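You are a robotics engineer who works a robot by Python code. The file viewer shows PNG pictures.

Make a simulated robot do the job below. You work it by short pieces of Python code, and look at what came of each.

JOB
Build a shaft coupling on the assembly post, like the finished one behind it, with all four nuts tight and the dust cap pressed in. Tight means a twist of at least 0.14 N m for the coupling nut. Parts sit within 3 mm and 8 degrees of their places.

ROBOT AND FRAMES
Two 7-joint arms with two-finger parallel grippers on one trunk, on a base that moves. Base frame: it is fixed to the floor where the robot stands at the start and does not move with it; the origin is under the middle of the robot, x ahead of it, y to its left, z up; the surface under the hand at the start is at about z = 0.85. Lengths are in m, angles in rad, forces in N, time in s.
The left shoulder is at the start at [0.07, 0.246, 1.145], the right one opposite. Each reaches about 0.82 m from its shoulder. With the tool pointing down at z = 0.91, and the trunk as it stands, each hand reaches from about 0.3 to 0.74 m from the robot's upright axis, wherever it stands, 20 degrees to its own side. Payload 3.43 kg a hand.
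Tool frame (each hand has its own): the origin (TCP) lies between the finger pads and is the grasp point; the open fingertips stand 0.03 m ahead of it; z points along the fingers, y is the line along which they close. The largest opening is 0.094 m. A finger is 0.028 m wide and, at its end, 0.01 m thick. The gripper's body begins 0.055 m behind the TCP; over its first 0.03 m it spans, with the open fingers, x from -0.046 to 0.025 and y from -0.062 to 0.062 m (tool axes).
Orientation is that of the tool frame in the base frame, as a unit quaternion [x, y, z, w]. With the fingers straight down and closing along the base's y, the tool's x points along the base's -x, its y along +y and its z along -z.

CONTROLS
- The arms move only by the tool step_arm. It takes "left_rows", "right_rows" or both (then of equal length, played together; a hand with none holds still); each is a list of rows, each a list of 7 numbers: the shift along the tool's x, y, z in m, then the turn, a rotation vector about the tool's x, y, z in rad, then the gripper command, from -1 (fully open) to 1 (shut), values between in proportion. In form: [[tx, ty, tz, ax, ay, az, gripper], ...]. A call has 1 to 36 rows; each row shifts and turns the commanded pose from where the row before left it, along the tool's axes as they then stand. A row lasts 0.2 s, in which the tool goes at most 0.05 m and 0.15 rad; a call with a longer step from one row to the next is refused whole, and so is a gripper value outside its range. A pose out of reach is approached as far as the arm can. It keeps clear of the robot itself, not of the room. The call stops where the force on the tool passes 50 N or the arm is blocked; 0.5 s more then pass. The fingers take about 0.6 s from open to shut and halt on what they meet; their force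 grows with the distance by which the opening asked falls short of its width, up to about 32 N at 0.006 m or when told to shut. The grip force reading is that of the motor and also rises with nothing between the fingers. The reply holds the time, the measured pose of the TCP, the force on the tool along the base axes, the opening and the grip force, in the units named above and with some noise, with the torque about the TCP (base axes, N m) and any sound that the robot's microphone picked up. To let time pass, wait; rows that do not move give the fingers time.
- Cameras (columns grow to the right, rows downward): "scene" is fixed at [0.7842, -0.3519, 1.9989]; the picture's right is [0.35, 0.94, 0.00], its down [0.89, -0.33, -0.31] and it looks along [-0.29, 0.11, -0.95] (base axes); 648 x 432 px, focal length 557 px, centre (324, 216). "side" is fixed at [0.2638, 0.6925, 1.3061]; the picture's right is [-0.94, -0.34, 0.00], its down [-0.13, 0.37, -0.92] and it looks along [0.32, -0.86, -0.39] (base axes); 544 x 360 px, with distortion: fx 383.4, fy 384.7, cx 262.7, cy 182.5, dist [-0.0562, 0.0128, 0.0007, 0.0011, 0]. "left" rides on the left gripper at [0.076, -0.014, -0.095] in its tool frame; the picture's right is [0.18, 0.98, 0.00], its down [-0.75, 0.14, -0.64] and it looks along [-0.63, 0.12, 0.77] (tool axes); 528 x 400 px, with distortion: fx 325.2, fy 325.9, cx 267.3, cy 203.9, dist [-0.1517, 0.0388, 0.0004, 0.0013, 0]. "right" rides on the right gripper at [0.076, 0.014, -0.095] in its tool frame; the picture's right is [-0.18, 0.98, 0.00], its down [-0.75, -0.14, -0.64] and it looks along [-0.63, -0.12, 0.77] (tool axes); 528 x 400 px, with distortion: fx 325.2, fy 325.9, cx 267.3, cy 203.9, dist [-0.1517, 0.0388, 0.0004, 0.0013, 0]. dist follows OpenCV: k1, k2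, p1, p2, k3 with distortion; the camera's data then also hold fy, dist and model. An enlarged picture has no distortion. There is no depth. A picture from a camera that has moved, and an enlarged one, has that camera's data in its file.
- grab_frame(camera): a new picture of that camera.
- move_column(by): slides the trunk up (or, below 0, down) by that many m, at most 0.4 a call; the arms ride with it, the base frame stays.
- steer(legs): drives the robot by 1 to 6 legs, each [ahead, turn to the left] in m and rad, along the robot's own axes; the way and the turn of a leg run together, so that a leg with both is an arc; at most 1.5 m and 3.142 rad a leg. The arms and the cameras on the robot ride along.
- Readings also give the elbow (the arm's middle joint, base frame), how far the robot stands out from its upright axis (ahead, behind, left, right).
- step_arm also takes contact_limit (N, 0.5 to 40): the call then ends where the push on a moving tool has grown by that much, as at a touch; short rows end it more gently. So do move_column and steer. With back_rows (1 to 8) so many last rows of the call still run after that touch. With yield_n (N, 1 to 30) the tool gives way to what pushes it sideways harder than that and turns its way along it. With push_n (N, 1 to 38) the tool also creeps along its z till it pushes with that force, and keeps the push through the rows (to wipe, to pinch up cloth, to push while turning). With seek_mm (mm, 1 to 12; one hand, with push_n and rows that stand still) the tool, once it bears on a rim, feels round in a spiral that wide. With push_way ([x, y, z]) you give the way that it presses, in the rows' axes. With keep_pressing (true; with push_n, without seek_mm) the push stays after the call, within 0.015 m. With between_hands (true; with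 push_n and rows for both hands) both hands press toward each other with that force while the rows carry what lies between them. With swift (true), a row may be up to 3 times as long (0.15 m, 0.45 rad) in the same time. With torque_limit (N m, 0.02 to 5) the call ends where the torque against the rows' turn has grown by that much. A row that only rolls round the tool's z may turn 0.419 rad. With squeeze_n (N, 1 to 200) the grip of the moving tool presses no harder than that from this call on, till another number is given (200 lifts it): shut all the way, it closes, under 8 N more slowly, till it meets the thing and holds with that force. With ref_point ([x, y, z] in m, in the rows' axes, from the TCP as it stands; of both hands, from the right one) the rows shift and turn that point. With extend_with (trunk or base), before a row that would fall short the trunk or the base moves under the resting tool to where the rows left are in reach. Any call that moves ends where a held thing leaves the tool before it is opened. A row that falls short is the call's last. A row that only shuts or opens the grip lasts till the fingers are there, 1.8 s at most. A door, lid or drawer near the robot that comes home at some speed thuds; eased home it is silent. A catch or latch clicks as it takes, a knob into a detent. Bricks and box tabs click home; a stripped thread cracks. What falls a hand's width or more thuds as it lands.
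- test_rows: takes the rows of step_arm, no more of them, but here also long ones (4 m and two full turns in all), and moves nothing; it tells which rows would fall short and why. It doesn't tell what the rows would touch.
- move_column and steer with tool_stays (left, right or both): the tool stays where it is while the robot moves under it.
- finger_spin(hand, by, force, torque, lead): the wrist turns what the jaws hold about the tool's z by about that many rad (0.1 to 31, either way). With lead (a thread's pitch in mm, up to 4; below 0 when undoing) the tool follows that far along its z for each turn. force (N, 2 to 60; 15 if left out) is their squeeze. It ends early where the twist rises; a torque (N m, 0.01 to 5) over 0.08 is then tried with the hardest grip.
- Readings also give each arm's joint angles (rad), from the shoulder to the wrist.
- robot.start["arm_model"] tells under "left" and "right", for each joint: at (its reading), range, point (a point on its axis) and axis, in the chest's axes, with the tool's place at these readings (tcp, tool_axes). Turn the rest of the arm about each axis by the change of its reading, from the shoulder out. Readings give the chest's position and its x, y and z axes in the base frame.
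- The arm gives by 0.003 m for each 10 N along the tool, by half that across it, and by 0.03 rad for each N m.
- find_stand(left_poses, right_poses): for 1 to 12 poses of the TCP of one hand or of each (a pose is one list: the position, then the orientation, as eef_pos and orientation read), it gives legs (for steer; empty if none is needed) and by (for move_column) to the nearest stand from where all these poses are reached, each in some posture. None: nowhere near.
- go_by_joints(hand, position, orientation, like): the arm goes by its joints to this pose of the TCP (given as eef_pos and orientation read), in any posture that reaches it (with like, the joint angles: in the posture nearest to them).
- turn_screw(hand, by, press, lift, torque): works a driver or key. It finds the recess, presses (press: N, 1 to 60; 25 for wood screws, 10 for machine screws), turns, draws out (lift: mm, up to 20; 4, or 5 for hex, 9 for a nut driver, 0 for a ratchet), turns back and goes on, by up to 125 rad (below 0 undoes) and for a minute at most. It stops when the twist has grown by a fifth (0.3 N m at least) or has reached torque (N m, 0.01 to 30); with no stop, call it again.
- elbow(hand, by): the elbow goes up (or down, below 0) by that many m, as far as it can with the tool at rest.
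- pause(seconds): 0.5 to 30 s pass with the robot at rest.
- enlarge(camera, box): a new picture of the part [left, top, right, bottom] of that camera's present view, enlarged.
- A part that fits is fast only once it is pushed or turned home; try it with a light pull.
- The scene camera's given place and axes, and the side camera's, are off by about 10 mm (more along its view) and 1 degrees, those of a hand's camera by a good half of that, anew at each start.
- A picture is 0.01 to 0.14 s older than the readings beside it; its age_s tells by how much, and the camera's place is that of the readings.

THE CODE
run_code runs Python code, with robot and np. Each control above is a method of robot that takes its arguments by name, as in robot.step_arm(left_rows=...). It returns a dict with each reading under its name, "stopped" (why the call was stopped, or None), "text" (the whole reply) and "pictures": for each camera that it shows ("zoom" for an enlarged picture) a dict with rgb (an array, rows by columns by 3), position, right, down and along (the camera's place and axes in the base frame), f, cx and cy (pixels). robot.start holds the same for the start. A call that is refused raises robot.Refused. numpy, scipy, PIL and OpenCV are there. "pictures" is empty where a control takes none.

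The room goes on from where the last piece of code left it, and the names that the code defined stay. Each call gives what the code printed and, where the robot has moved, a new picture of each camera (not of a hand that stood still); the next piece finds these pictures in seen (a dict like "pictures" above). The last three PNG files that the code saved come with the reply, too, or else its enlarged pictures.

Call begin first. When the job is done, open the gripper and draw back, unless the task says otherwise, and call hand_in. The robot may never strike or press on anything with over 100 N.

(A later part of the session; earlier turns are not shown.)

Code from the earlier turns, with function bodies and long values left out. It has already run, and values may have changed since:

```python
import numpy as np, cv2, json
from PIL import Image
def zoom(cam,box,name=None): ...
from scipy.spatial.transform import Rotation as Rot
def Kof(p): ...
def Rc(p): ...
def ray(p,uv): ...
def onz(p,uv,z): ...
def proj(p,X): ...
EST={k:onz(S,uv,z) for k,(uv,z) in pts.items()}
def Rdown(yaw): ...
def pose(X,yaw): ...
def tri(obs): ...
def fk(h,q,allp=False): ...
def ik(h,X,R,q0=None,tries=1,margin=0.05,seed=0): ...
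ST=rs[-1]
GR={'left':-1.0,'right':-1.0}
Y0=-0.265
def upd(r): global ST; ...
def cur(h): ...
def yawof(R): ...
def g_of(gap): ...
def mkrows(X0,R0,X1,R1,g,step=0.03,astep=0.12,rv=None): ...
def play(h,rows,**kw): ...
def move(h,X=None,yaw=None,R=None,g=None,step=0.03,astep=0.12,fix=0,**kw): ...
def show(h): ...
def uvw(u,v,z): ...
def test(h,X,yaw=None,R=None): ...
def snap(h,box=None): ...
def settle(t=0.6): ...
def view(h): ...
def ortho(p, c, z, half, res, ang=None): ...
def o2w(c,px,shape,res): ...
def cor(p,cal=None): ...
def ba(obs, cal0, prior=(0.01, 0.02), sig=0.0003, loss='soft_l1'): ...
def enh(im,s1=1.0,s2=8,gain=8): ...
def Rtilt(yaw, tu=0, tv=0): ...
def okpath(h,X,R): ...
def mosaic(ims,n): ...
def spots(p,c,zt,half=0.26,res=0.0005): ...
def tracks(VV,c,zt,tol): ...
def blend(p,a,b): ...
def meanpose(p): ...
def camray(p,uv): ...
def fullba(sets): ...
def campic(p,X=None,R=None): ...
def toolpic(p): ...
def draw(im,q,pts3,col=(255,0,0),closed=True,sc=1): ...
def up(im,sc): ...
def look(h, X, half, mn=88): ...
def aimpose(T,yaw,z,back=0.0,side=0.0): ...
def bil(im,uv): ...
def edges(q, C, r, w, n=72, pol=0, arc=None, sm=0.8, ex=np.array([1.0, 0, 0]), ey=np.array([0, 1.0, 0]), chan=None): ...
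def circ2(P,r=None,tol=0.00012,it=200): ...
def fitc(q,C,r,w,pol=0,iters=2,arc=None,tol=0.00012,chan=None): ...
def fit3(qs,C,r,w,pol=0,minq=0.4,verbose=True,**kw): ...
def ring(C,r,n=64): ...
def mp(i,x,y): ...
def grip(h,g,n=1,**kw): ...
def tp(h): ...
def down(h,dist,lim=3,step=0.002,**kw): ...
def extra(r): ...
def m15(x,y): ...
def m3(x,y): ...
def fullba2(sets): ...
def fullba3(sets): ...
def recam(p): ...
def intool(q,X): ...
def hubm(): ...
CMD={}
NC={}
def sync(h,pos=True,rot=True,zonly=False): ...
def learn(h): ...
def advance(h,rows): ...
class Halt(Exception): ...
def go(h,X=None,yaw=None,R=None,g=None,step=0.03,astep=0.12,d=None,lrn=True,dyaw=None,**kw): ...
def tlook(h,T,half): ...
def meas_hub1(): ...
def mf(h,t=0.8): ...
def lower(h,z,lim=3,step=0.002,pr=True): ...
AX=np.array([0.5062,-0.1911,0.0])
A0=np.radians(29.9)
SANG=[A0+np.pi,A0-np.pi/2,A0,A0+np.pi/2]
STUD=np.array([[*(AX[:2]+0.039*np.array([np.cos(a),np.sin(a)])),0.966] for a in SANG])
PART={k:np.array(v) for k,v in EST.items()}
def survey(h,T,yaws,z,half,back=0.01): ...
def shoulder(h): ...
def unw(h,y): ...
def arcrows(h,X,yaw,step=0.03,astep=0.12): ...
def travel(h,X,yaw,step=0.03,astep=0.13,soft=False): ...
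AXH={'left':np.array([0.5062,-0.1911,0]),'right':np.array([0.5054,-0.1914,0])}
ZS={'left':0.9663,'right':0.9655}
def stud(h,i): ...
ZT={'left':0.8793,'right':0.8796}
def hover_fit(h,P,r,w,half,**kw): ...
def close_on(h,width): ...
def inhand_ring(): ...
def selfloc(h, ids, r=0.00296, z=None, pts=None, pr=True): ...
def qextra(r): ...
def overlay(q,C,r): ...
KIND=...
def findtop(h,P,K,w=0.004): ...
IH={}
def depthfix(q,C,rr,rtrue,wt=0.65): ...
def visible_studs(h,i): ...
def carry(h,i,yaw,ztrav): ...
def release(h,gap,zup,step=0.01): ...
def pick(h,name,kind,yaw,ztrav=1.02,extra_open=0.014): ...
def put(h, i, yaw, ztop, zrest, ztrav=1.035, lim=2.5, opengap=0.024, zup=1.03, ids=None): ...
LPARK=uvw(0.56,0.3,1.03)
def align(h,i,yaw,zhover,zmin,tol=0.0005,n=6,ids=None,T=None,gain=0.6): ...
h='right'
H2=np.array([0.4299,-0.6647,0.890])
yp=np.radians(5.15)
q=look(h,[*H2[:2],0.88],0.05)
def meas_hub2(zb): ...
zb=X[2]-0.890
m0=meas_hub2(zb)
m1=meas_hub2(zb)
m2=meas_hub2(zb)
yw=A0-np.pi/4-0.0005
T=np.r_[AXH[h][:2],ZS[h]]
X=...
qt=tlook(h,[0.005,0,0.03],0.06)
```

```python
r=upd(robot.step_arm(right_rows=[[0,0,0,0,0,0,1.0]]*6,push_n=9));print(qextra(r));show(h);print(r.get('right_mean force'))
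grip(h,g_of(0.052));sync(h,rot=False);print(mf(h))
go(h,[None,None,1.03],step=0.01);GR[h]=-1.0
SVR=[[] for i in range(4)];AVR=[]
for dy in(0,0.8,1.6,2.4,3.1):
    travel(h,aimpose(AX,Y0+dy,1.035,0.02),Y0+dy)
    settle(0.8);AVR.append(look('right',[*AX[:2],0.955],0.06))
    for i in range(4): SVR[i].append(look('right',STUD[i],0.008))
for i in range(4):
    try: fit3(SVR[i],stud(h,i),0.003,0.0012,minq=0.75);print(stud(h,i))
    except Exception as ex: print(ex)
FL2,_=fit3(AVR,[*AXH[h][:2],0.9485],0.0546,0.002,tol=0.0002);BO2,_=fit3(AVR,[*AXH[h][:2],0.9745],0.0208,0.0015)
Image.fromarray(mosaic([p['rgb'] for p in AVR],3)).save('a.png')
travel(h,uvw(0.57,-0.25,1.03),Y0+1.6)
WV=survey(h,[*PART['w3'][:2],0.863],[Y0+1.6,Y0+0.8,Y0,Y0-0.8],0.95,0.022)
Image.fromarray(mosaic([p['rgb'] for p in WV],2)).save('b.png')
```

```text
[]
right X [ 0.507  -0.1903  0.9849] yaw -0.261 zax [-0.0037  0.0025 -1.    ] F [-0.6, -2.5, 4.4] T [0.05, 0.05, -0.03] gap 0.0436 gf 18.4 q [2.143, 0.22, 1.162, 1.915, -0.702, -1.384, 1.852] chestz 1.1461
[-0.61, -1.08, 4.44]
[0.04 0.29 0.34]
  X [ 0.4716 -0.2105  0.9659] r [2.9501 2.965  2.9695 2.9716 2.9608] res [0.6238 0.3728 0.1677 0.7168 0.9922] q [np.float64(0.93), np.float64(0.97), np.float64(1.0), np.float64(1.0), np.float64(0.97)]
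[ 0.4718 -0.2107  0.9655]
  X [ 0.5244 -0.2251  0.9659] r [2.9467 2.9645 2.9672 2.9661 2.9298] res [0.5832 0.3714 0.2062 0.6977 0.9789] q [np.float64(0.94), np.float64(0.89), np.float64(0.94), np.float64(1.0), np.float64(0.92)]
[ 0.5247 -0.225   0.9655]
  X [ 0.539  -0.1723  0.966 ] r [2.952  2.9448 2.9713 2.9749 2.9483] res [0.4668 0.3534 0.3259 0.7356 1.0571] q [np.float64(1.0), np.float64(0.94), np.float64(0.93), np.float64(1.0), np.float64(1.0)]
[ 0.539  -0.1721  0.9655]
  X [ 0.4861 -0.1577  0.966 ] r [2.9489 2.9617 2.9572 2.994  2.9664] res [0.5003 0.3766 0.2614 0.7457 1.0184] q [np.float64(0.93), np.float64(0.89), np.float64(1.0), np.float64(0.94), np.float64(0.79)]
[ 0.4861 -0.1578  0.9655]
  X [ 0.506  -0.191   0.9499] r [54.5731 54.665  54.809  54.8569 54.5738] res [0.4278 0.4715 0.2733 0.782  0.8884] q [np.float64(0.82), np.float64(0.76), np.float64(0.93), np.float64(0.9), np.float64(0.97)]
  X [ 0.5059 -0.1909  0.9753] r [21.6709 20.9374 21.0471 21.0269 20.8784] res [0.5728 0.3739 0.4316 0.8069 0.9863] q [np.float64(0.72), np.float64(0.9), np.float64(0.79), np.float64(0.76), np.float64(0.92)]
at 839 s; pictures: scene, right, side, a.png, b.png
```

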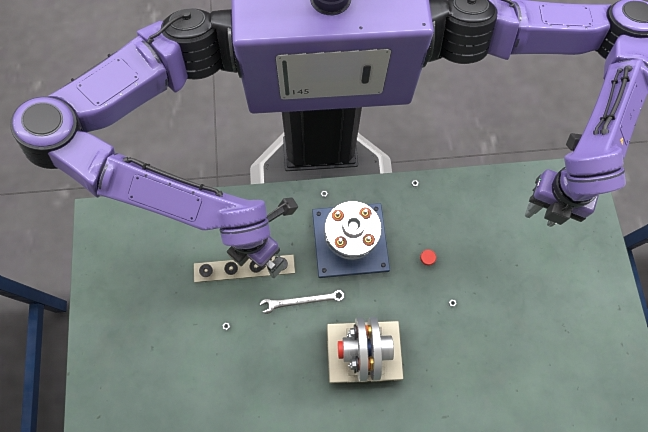

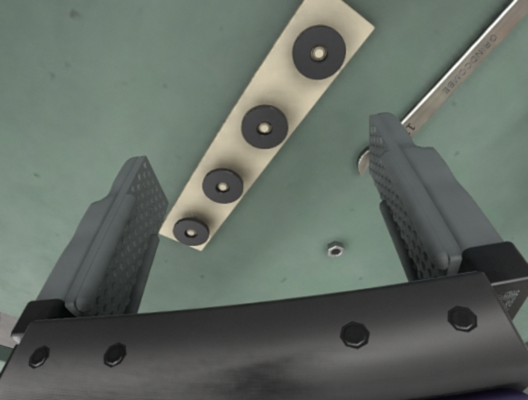

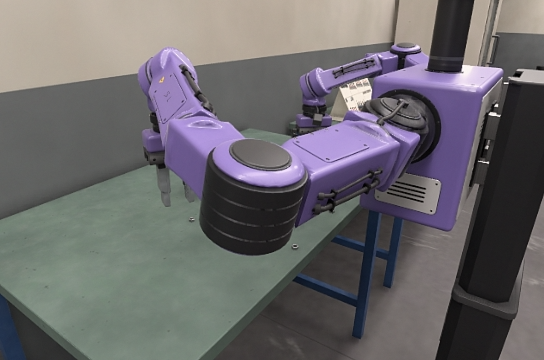

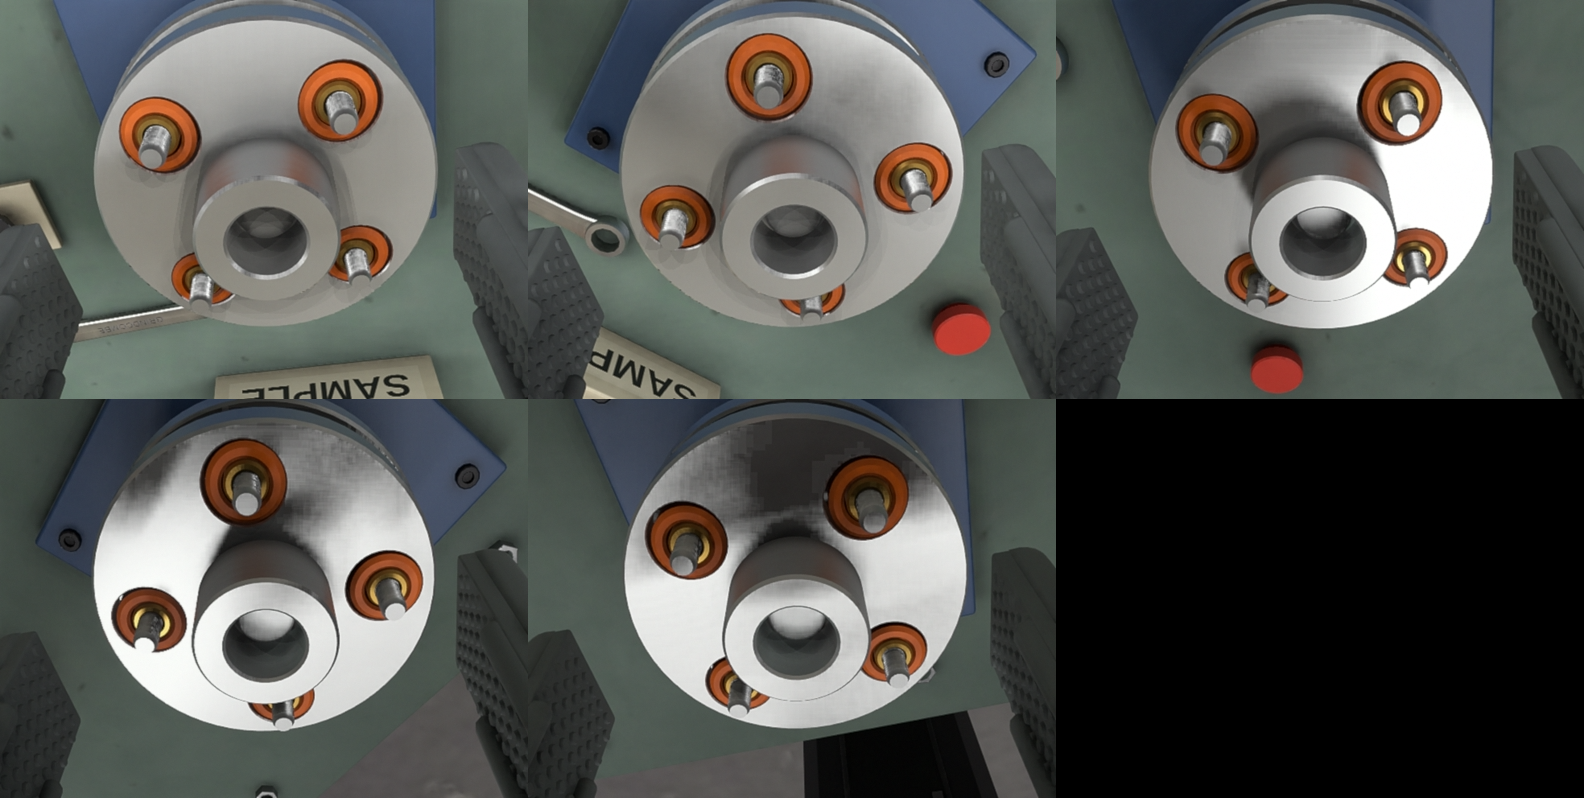

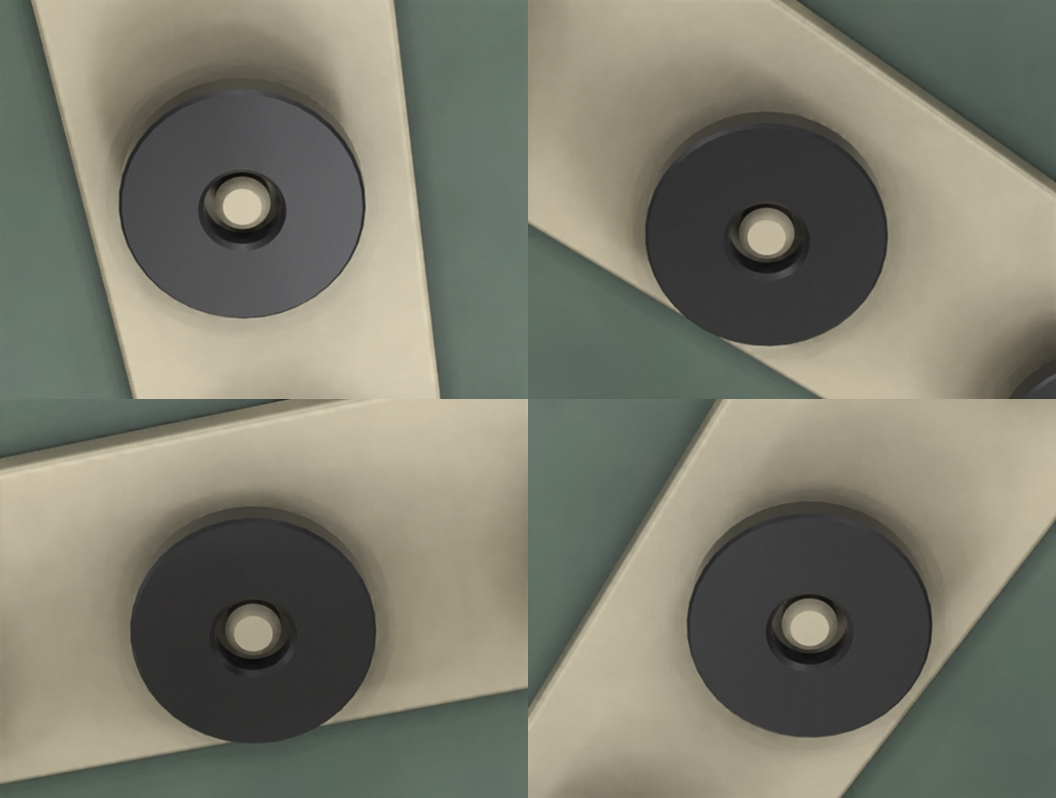

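```python
offs=[(0,0),(528,0),(0,400),(528,400)]
X,e=tri([(WV[i],mp(i,*xy)) for i,xy in enumerate([(242,207),(767,237),(253,633),(810,628)])]);print(X,e)
PG,_=fit3(WV,X,0.0022,0.0005,pol=-1)
W,_=fit3(WV,X,0.0137,0.001,pol=1);fit3(WV,W,0.005,0.0005)
# lower edge of the washer's side
for q in WV:
    a=np.arctan2(*(q['position']-W)[1::-1])
    uv,st=edges(q,W-[0,0,0.003],0.014,0.0015,pol=1,arc=(a-0.5,a+0.5),n=20)
    print([round(float(z),4) for z in np.arange(0.857,0.864,0.0005) if abs(np.median(np.linalg.norm(onz(q,uv,z)[:,:2]-fitc(q,W,0.0137,0.001,pol=1)[0][:2],axis=1))-0.014)<0.00012], fitc(q,W,0.0137,0.001,pol=1)[1])
travel('left',uvw(0.66,0.16,1.03),Y0-0.5)
zoom('side',[280,150,345,200],'a.png');zoom('side',[255,150,320,215],'b.png');
```

```text
[ 0.4923 -0.3966  0.8656] [0.0003 0.0009 0.001  0.0004]
  X [ 0.4923 -0.3966  0.8657] r [2.1895 2.1935 2.1973 2.1947] res [0.3632 0.875  0.8704 0.3953] q [np.float64(0.82), np.float64(1.0), np.float64(0.46), np.float64(1.0)]
  X [ 0.4923 -0.3966  0.8663] r [13.8427 13.8698 13.8482 13.8676] res [0.3523 0.8715 0.8974 0.4161] q [np.float64(0.94), np.float64(0.89), np.float64(1.0), np.float64(0.94)]
  X [ 0.4923 -0.3967  0.8664] r [4.9418 4.5747 4.3229 4.9366] res [0.1105 0.5748 0.8084 0.4321] q [np.float64(0.75), np.float64(0.51), np.float64(0.53), np.float64(0.62)]
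[0.8635] 0.013842594235947444
[0.8635] 0.013870622504088631
[0.8635] 0.013846831787800868
[0.8635] 0.01386654703880128
at 841 s; pictures: scene, left, side, a.png, b.png
```

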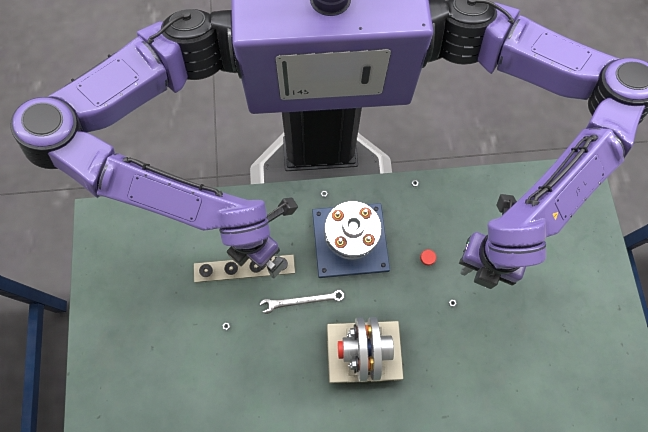

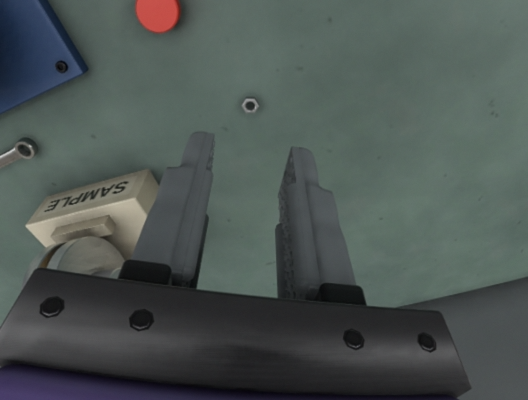

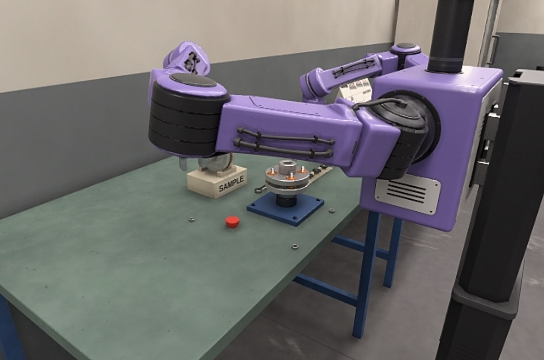

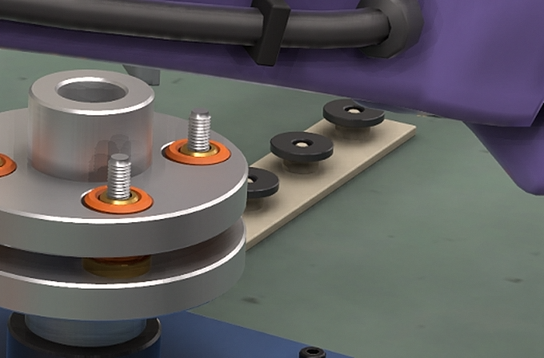

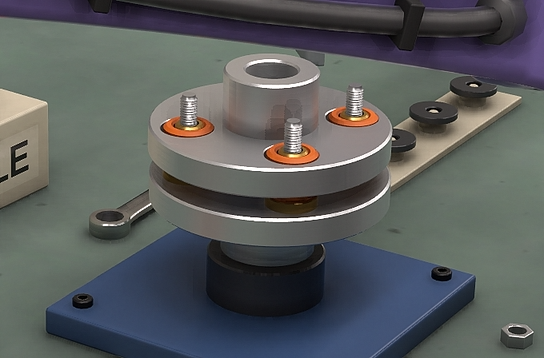

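```python
travel('left',LPARK,Y0-0.5)
KIND['washer']=dict(top=0.8662,r=0.01385,pol=1,chan=None,width=0.028,tip=0.8608,half=0.022,H=0.0038,sq=6)
def findtop(h,P,K,w=0.003):
    q=look(h,[P[0],P[1],K['top']],K['half']);best=None
    for dx,dy in [(0,0)]+[(w*np.cos(a),w*np.sin(a)) for a in np.arange(6)*np.pi/3]:
        C,rr,ql,_=fitc(q,[P[0]+dx,P[1]+dy,K['top']],K['r'],min(0.003,K['r']*0.6),pol=K['pol'],chan=K['chan'])
        C,rr,ql,_=fitc(q,C,K['r'],0.0006,pol=K['pol'],chan=K['chan'])
        sc=ql-abs(rr-K['r'])/0.001
        if best is None or sc>best[0]: best=(sc,C,rr,ql)
        if sc>0.85: break
    return (q,)+best[1:]
for k in('w1','w2','w4'): PART[k]=EST[k]+(W-EST['w3'])
PART['w3']=W.copy()
pick('right','w4','washer',Y0+np.pi/2,ztrav=0.97,extra_open=0.012)
```

```text
hover [ 0.5055 -0.3455  0.8662] 13.97 0.92
lower right free  [] X [ 0.5056 -0.3457  0.8898] dCMD [ 0.1 -0.2 -0.6] F [-0.14  0.27  0.23] T [0.03, 0.0, 0.03] gap 0.0404
before close [ 0.6887 -0.2099 23.8944] 13.891 0.83
closed 0.0273 6.0 []
in hand [ 0.7149  0.0198 23.6772] 13.92 0.69 0.0273
IH [ 0.7149  0.0198 27.4772]
at 858 s; pictures: scene, right, left, side, a.png
```

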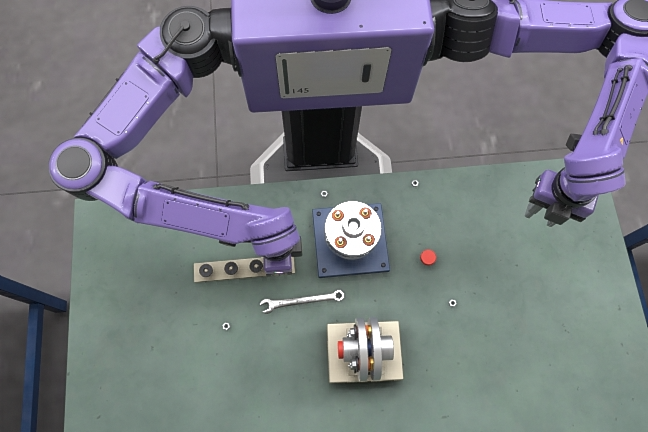

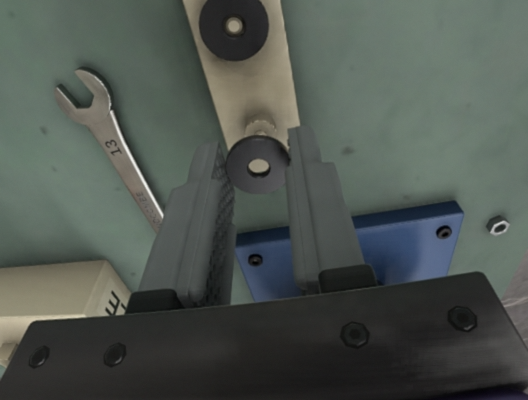

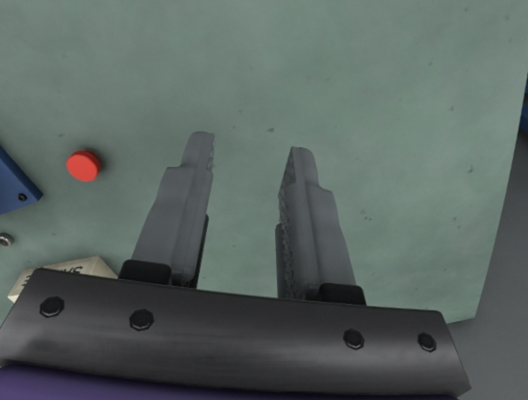

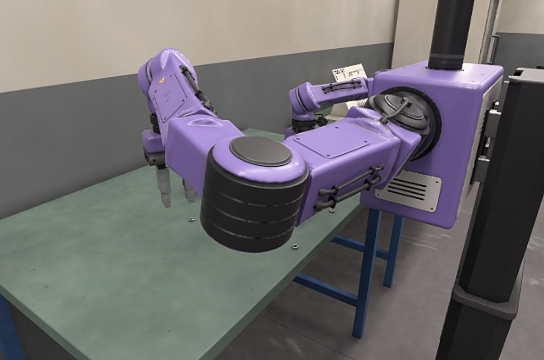

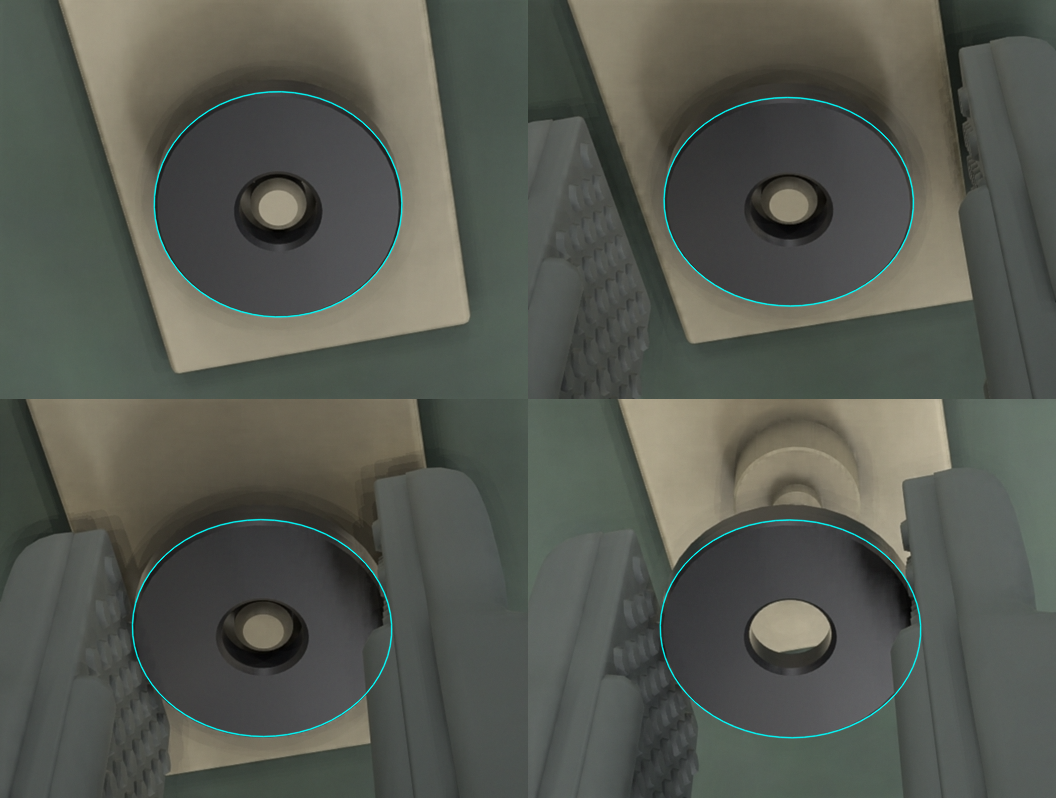

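```python
ZS['right']=0.9657
qt=tlook('right',[0,0,0.024],0.02);print(fitc(qt,[0.0005,0,0.0233],0.00494,0.0004)[:3])
IH['right']=np.array([0.0005,0,0.0275])
put('right',3,SANG[3],ZS['right'],ZS['right']-0.013,opengap=0.036,ztrav=1.025,zup=1.025)
```

```text
(array([ 0.0006, -0.0001,  0.0233]), np.float64(0.004837656270789471), np.float64(0.7916666666666666))
  selfloc n 2 true-CMD [-0.59 -1.6  -1.  ] true-read [ 0.85 -0.35 -0.23] tilt [ 0.0001 -0.0006]
  err mm [-0.69 -1.7   5.95]
  selfloc n 2 true-CMD [ 0.45 -1.93 -0.92] true-read [ 0.34 -0.81  0.61] tilt [-0.0008  0.0015]
  err mm [ 0.74 -0.96  4.73]
  selfloc n 2 true-CMD [ 0.43 -1.26 -0.61] true-read [0.06 0.09 0.55] tilt [-0.0007 -0.0003]
  err mm [0.28 0.24 3.74]
lower right free  [] X [ 0.4854 -0.1565  0.9885] dCMD [-0.3 -0.7  1.3] F [-0.25 -0.55  0.24] T [-0.03, -0.01, -0.02] gap 0.0273
lower right STOP  [] X [ 0.4857 -0.1566  0.9796] dCMD [ 0.  -0.7  0. ] F [-0.62 -0.58  0.28] T [-0.02, -0.02, -0.04] gap 0.0273
above seat mm -0.57
released 0.0358 [-0.25 -0.08  0.27] []
at 878 s; pictures: scene, right, side, b.png
```

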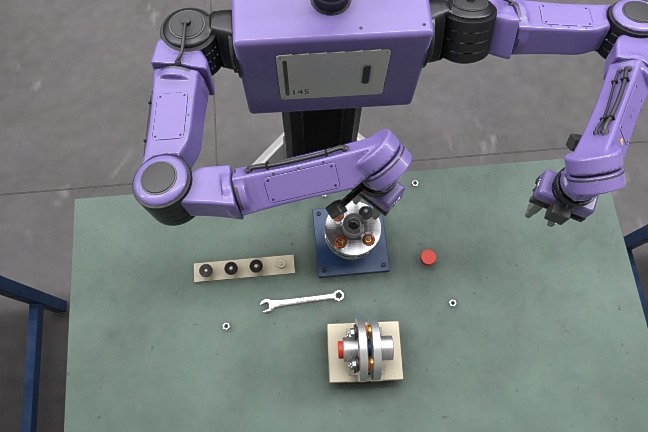

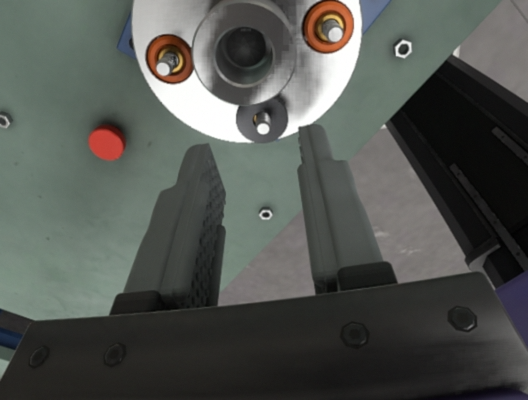

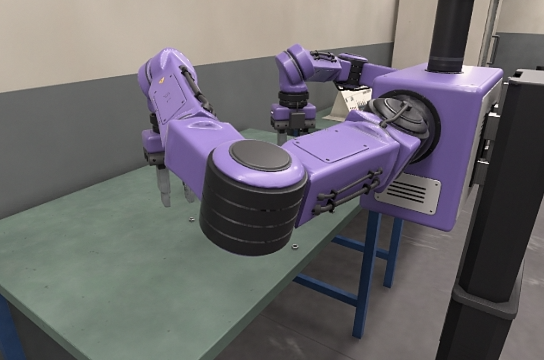

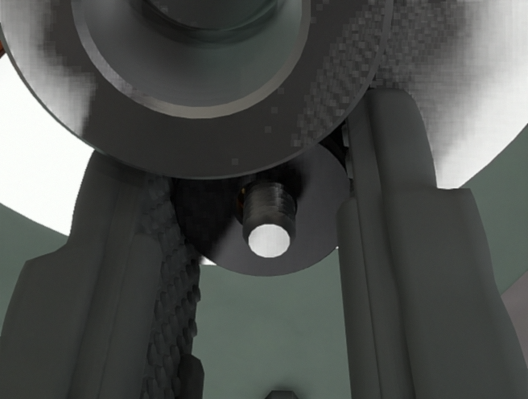

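```python
pick('right','w3','washer',Y0+np.pi/2,ztrav=1.015,extra_open=0.012)
IH['right'][0]-=0.0002
put('right',2,SANG[2],ZS['right'],ZS['right']-0.013,opengap=0.036,ztrav=1.025,zup=1.025)
import shutil;shutil.copy('b.png','c.png')
pick('right','w2','washer',Y0+np.pi/2,ztrav=1.015,extra_open=0.012)
IH['right'][0]-=0.0002
put('right',0,SANG[0],ZS['right'],ZS['right']-0.013,opengap=0.036,ztrav=1.025,zup=1.025)
```

```text
hover [ 0.4922 -0.3972  0.8662] 13.81 0.92
lower right free  [] X [ 0.4928 -0.398   0.8897] dCMD [ 0.6 -0.8 -0.7] F [-0.06 -0.16  0.14] T [0.0, -0.01, -0.02] gap 0.0401
before close [-0.3104  0.5941 23.844 ] 13.809 0.85
closed 0.0271 6.3 []
in hand [-0.1108  0.1437 24.0635] 13.779 0.79 0.0271
IH [-0.1108  0.1437 27.8635]
  stud 1 poor 2.98 0.53
  selfloc n 1 true-CMD [ 0.17 -0.73 -0.31] true-read [-0.68 -0.06 -0.02] tilt [0.0002 0.003 ]
  err mm [ 0.25 -0.69  6.67]
  selfloc n 2 true-CMD [-0.38 -0.57  0.17] true-read [0.51 0.63 0.35] tilt [0.0008 0.0026]
  err mm [-0.43 -0.13  5.85]
lower right free  [] X [ 0.5384 -0.1713  0.9873] dCMD [-0.3  0.6 -0.3] F [ 0.32  0.35 -0.23] T [0.01, 0.0, 0.0] gap 0.0271
lower right STOP  [] X [ 0.5385 -0.172   0.9803] dCMD [-0.3  0.   0. ] F [ 0.02 -0.51  0.39] T [-0.01, 0.01, -0.01] gap 0.0271
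above seat mm -0.26
released 0.0359 [-0.1   0.11  0.01] []
hover [ 0.4794 -0.4474  0.8662] 13.84 0.93
lower right free  [] X [ 0.4796 -0.4474  0.891 ] dCMD [0.3 0.2 0.6] F [ 0.24 -0.03  0.  ] T [0.02, -0.02, 0.03] gap 0.0411
before close [-0.119   0.9801 24.4803] 13.89 0.85
closed 0.0273 6.7 []
in hand [-0.3991  0.1329 24.2687] 13.807 0.71 0.0273
IH [-0.3991  0.1329 28.0687]
  selfloc n 2 true-CMD [0.77 0.24 0.24] true-read [1.02 0.3  0.09] tilt [-0.0006  0.0022]
  err mm [0.73 0.29 7.26]
  selfloc n 2 true-CMD [0.39 0.91 0.4 ] true-read [ 0.06  0.72 -0.35] tilt [-0.0005  0.002 ]
  err mm [-0.09  0.78  6.13]
  selfloc n 2 true-CMD [0.17 0.59 0.48] true-read [ 0.85  0.39 -0.39] tilt [-0.0012  0.0017]
  err mm [-0.27 -0.01  4.91]
lower right free  [] X [ 0.4726 -0.2099  0.9884] dCMD [0.7 1.1 0.6] F [ 0.26 -0.18 -0.12] T [-0.04, 0.02, 0.0] gap 0.0273
lower right free  [] X [ 0.4723 -0.2105  0.98  ] dCMD [0.4 0.5 2.2] F [0.19 0.53 2.13] T [0.02, -0.03, -0.03] gap 0.0273
above seat mm -0.77
released 0.0365 [-0.22  0.03  0.91] []
at 945 s; pictures: scene, right, side, c.png, a.png, b.png
```

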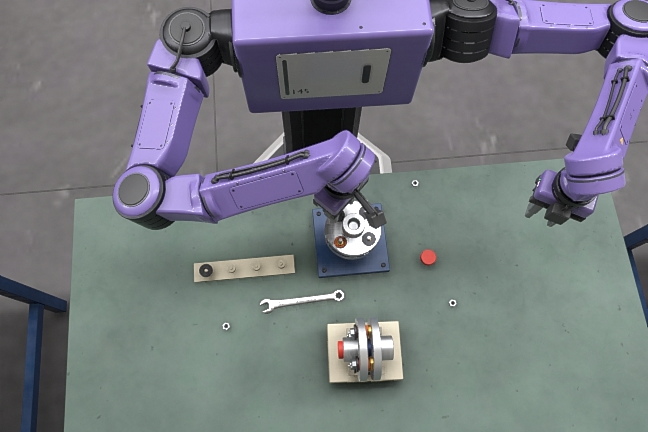

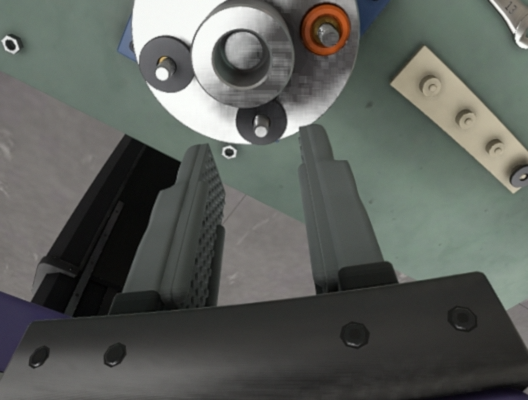

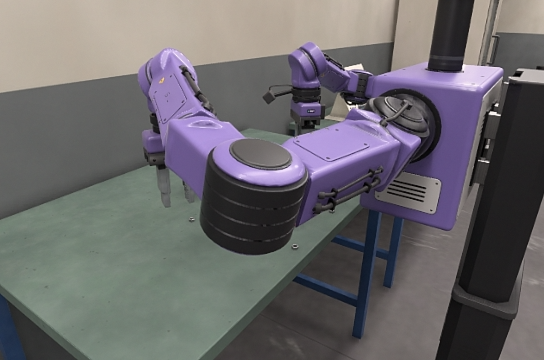

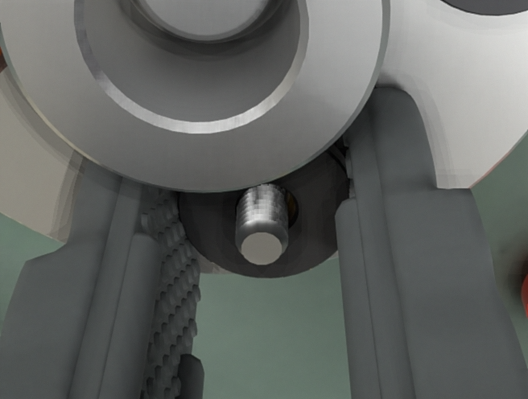

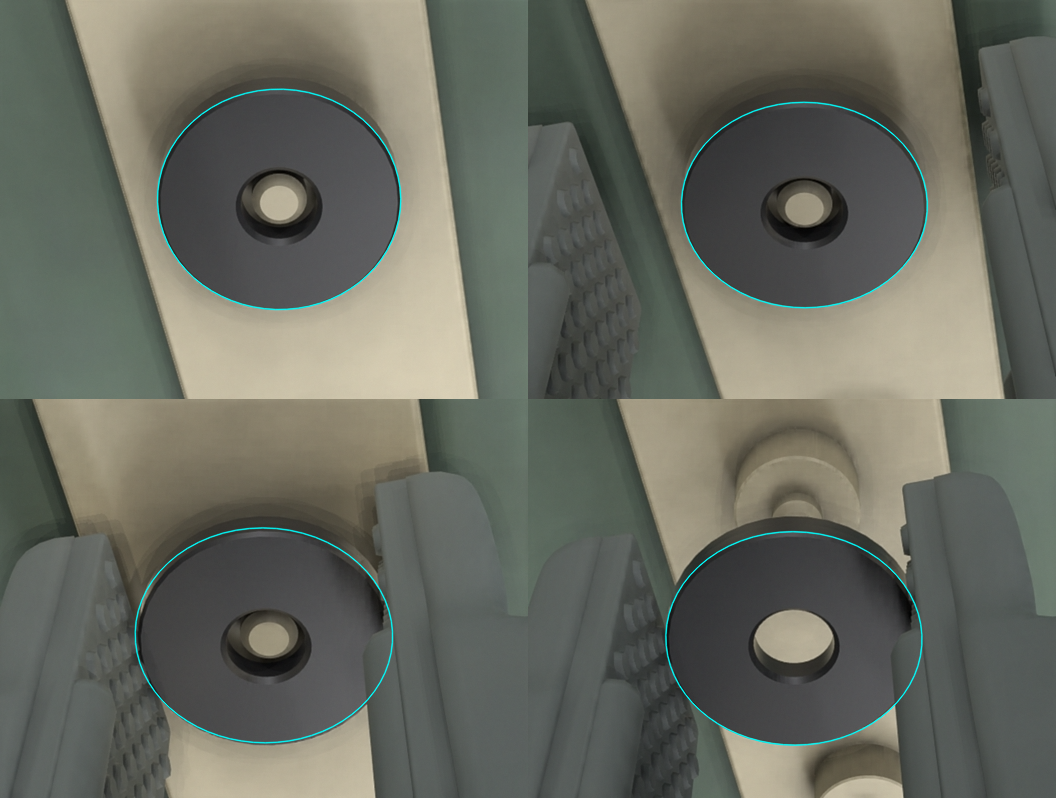

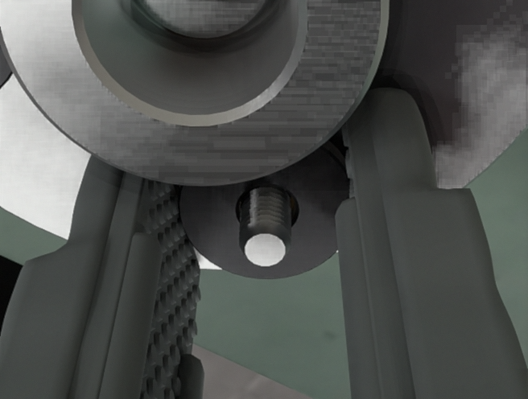

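```python
pick('right','w1','washer',Y0+np.pi/2,ztrav=1.015,extra_open=0.012)
IH['right'][0]-=0.0002
put('right',1,SANG[1],ZS['right'],ZS['right']-0.013,opengap=0.036,ztrav=1.025,zup=1.025)
GR['right']=-1.0
travel('right',uvw(0.62,-0.32,1.02),Y0)
NV=survey('right',[*PART['n4'][:2],0.855],[Y0,Y0-0.8,Y0+0.8,Y0+1.6],0.925,0.012)
Image.fromarray(mosaic([p['rgb'] for p in NV],2)).save('c.png')
```

```text
hover [ 0.4652 -0.4967  0.8662] 13.84 0.89
lower right free  [] X [ 0.4651 -0.4978  0.8919] dCMD [-0.1 -1.1  1.5] F [ 0.07  0.16 -0.48] T [-0.01, 0.01, 0.01] gap 0.0404
before close [ 0.6744 -0.2709 24.9267] 13.739 0.86
closed 0.0271 6.8 []
in hand [-0.0084  0.0187 25.5274] 13.843 0.71 0.0271
IH [-0.0084  0.0187 29.3274]
  selfloc n 2 true-CMD [-0.15  1.38  0.78] true-read [-0.05  0.39 -0.24] tilt [0.0022 0.0014]
  err mm [-0.08  1.48  7.86]
  selfloc n 2 true-CMD [-0.73  0.53  0.78] true-read [-0.64  0.86  0.35] tilt [0.0022 0.0012]
  err mm [-0.61 -0.26  6.56]
  selfloc n 2 true-CMD [0.05 0.18 0.99] true-read [-0.11  0.81  0.16] tilt [ 0.0025 -0.0002]
  err mm [ 0.54 -0.5   5.47]
  selfloc n 2 true-CMD [-0.26  0.45  1.06] true-read [-0.56  0.4   0.52] tilt [ 0.0024 -0.0003]
  err mm [-0.09  0.07  4.24]
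lower right free  [] X [ 0.5243 -0.2249  0.9901] dCMD [-0.4  0.3  1. ] F [ 0.   -0.46 -0.21] T [0.0, 0.02, -0.02] gap 0.0271
lower right free  [] X [ 0.5251 -0.2252  0.9804] dCMD [0.4 0.1 1.4] F [-0.11 -0.1   0.  ] T [0.03, -0.03, -0.01] gap 0.0271
above seat mm -1.61
released 0.036 [-0.02  0.08 -0.07] []
!! right off by [ 0.0018 -0.0011  0.0036] [0.002  0.0004 0.0004]
Traceback (most recent call last):
  File "code62", line 5, in <module>
    travel('right',uvw(0.62,-0.32,1.02),Y0)
    ~~~~~~^^^^^^^^^^^^^^^^^^^^^^^^^^^^^^^^^
  File "code36", line 32, in travel
    if not learn(h): sync(h);raise Halt('off target')
                             ^^^^^^^^^^^^^^^^^^^^^^^^
Halt: off target
at 986 s; pictures: scene, right, side, a.png, b.png
```

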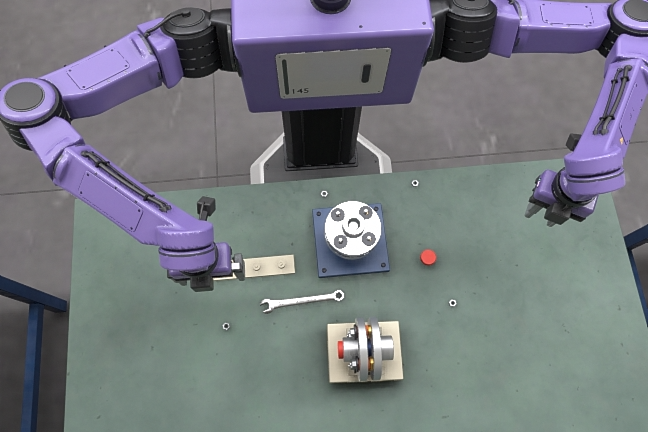

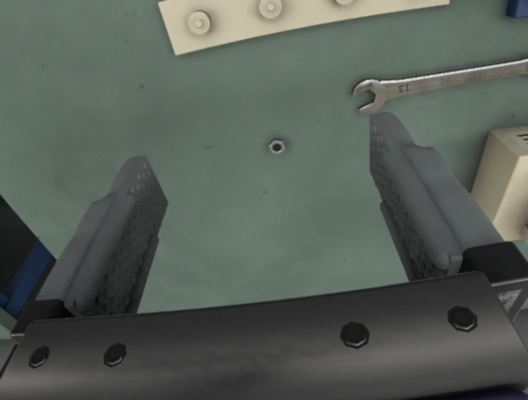

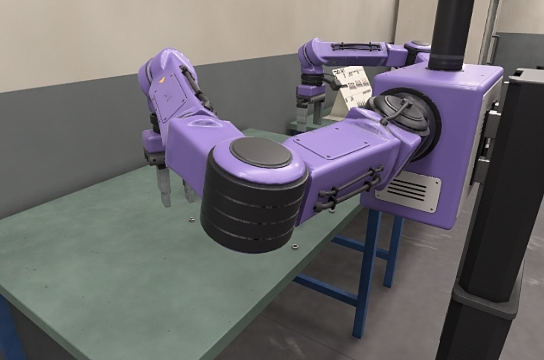

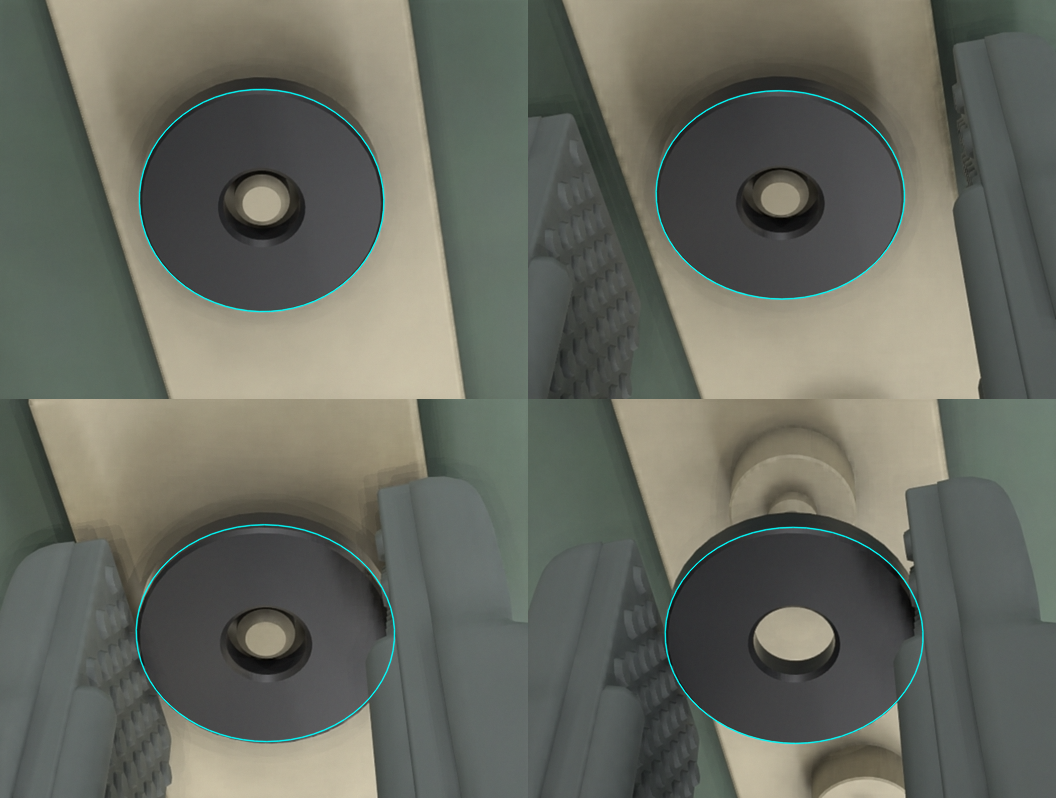

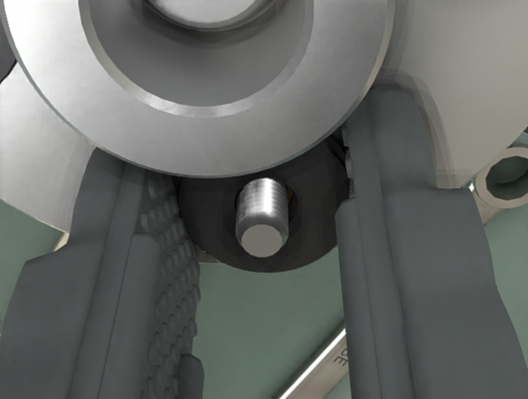

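```python
def learn(h):
    X,R=tp(h);dx=X-CMD[h][0];dr=(CMD[h][1].inv()*R).as_rotvec()
    if np.linalg.norm(dx)>0.007 or np.linalg.norm(dr)>0.04:
        print('!!',h,'off by',dx,dr);return False
    NC[h][0]=np.minimum(NC[h][0]+1,6);NC[h][1]=min(NC[h][1]+1,10)
    CMD[h][0]=CMD[h][0]+dx/NC[h][0];CMD[h][1]=CMD[h][1]*Rot.from_rotvec(dr/NC[h][1])
    return True
NV=survey('right',[*PART['n4'][:2],0.855],[Y0,Y0-0.8,Y0+0.8,Y0+1.6],0.925,0.012)
Image.fromarray(mosaic([p['rgb'] for p in NV],2)).save('c.png')
zoom('scene',[335,318,385,384],'a.png')
travel('left',uvw(0.66,0.16,1.03),Y0-0.5)
zoom('side',[255,150,320,200],'b.png');
```

```text
at 999 s; pictures: scene, right, left, side, c.png, a.png, b.png
```

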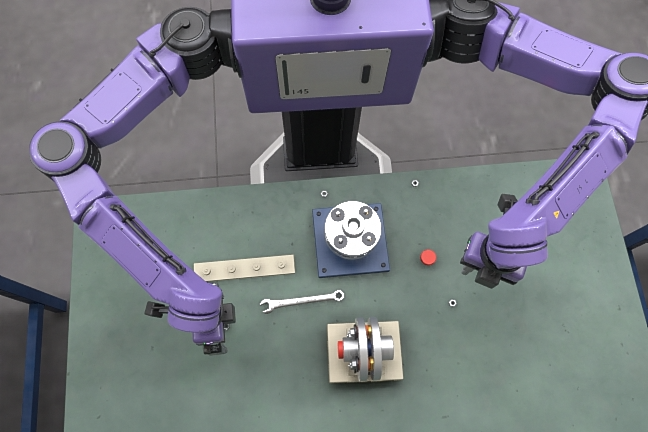

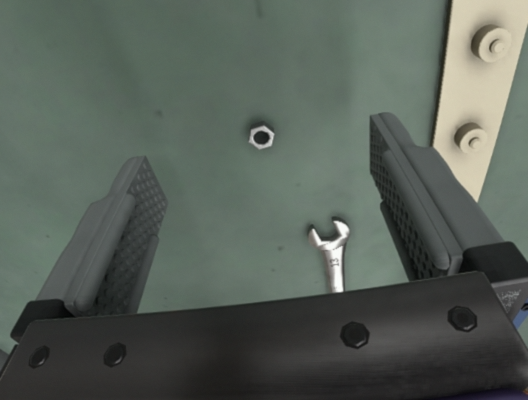

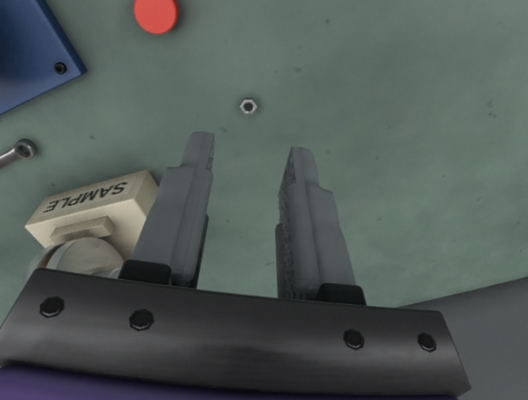

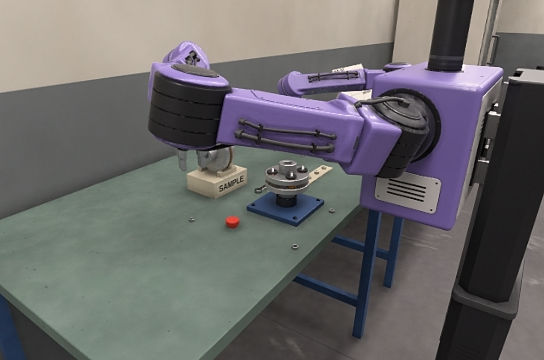

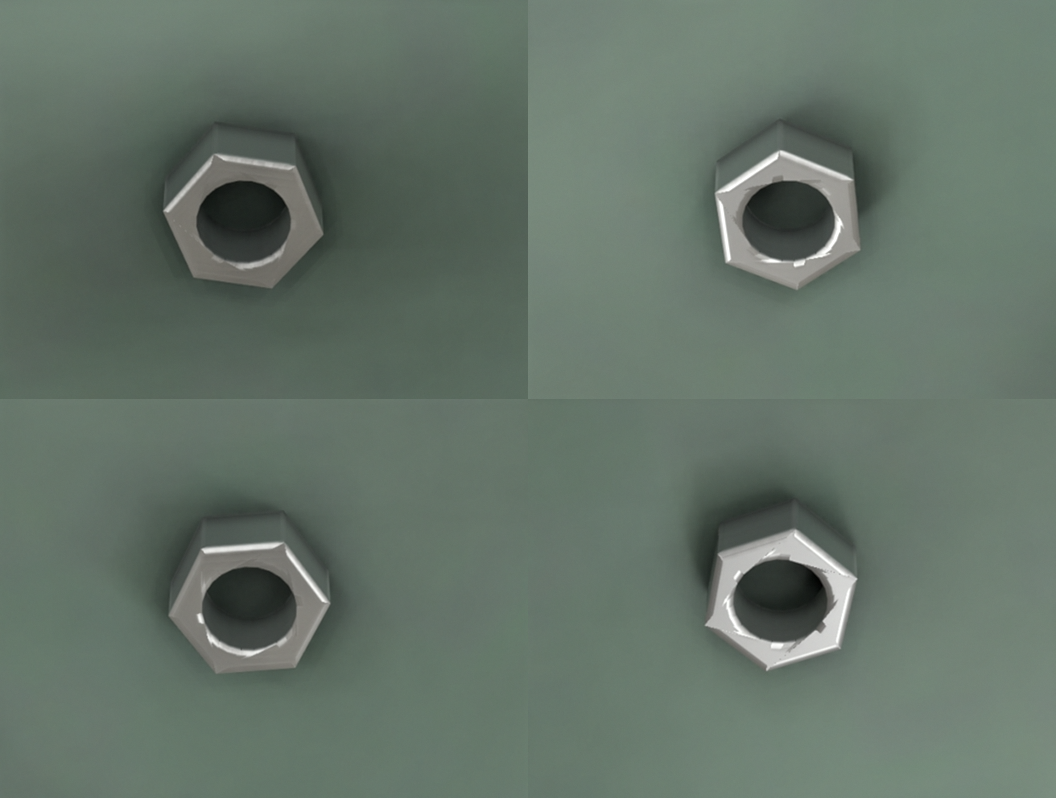

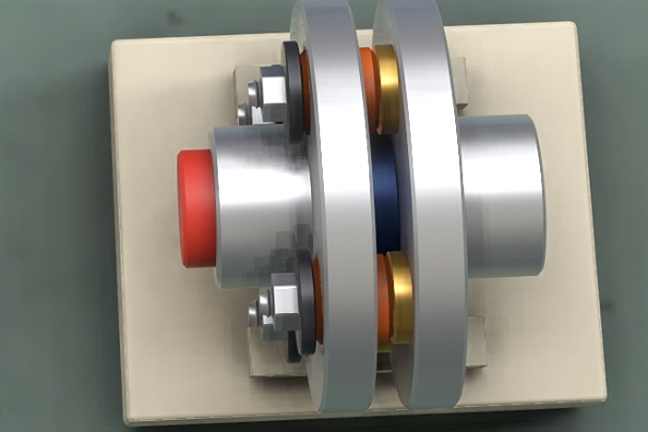

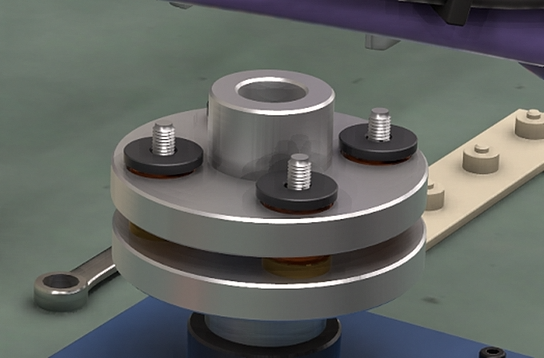

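```python
offs=[(0,0),(528,0),(0,400),(528,400)]
X,e=tri([(NV[i],mp(i,*xy)) for i,xy in enumerate([(243,222),(789,220),(249,608),(782,600)])]);print(X,e)
N4,rn=fit3(NV,X,0.0042,0.0007,pol=1)
def hexpts(C,th,a=0.0065):
    # th: direction of one flat's normal
    R=a/np.cos(np.pi/6);t=th+np.pi/6+np.arange(6)*np.pi/3
    return np.array(C)+R*np.c_[np.cos(t),np.sin(t),0*t]
def hexfit(q,C,a=0.0065):
    im=cv2.GaussianBlur(q['rgb'].astype(np.float32),(0,0),1.0);best=[]
    ths=np.radians(np.arange(0,60,0.5));s=np.linspace(-0.0032,0.0032,15)
    for th in ths:
        t=th+np.arange(6)*np.pi/3;n=np.c_[np.cos(t),np.sin(t),0*t];tt=np.c_[-np.sin(t),np.cos(t),0*t]
        sc=0
        rr=np.linspace(a-0.0006,a+0.0004,11)
        P=np.array(C)+rr[:,None,None,None]*n[None,:,None,:]+s[None,None,:,None]*tt[None,:,None,:]
        v=np.nan_to_num(bil(im,proj(q,P.reshape(-1,3)).reshape(11,6,15,2)))
        g=np.linalg.norm(np.diff(v,axis=0).mean(2),axis=-1)
        best.append(np.sqrt(g.max(0)).sum())
    best=np.array(best);return ths[best.argmax()],best.max()/np.median(best)
ims=[]
for q in NV:
    C,rr,ql,_=fitc(q,N4,rn,0.0008,pol=1);th,sc=hexfit(q,C);print(np.degrees(th),sc)
    im=overlay(q,C,rr);draw(im,q,hexpts(C,th));draw(im,q,hexpts([C[0],C[1],0.85],th),col=(255,255,0));ims.append(im)
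Image.fromarray(mosaic(ims,2)).save('a.png')
```

```text
[ 0.5881 -0.4928  0.8553] [0.0004 0.0003 0.0002 0.0001]
  X [ 0.5881 -0.4927  0.8555] r [4.3108 4.3214 4.3253 4.3256] res [0.3588 0.3416 0.2569 0.0834] q [np.float64(1.0), np.float64(1.0), np.float64(1.0), np.float64(0.79)]
24.5 2.01418
24.5 1.8625028
24.5 1.9737481
24.5 1.7044405
at 999 s; pictures: a.png
```

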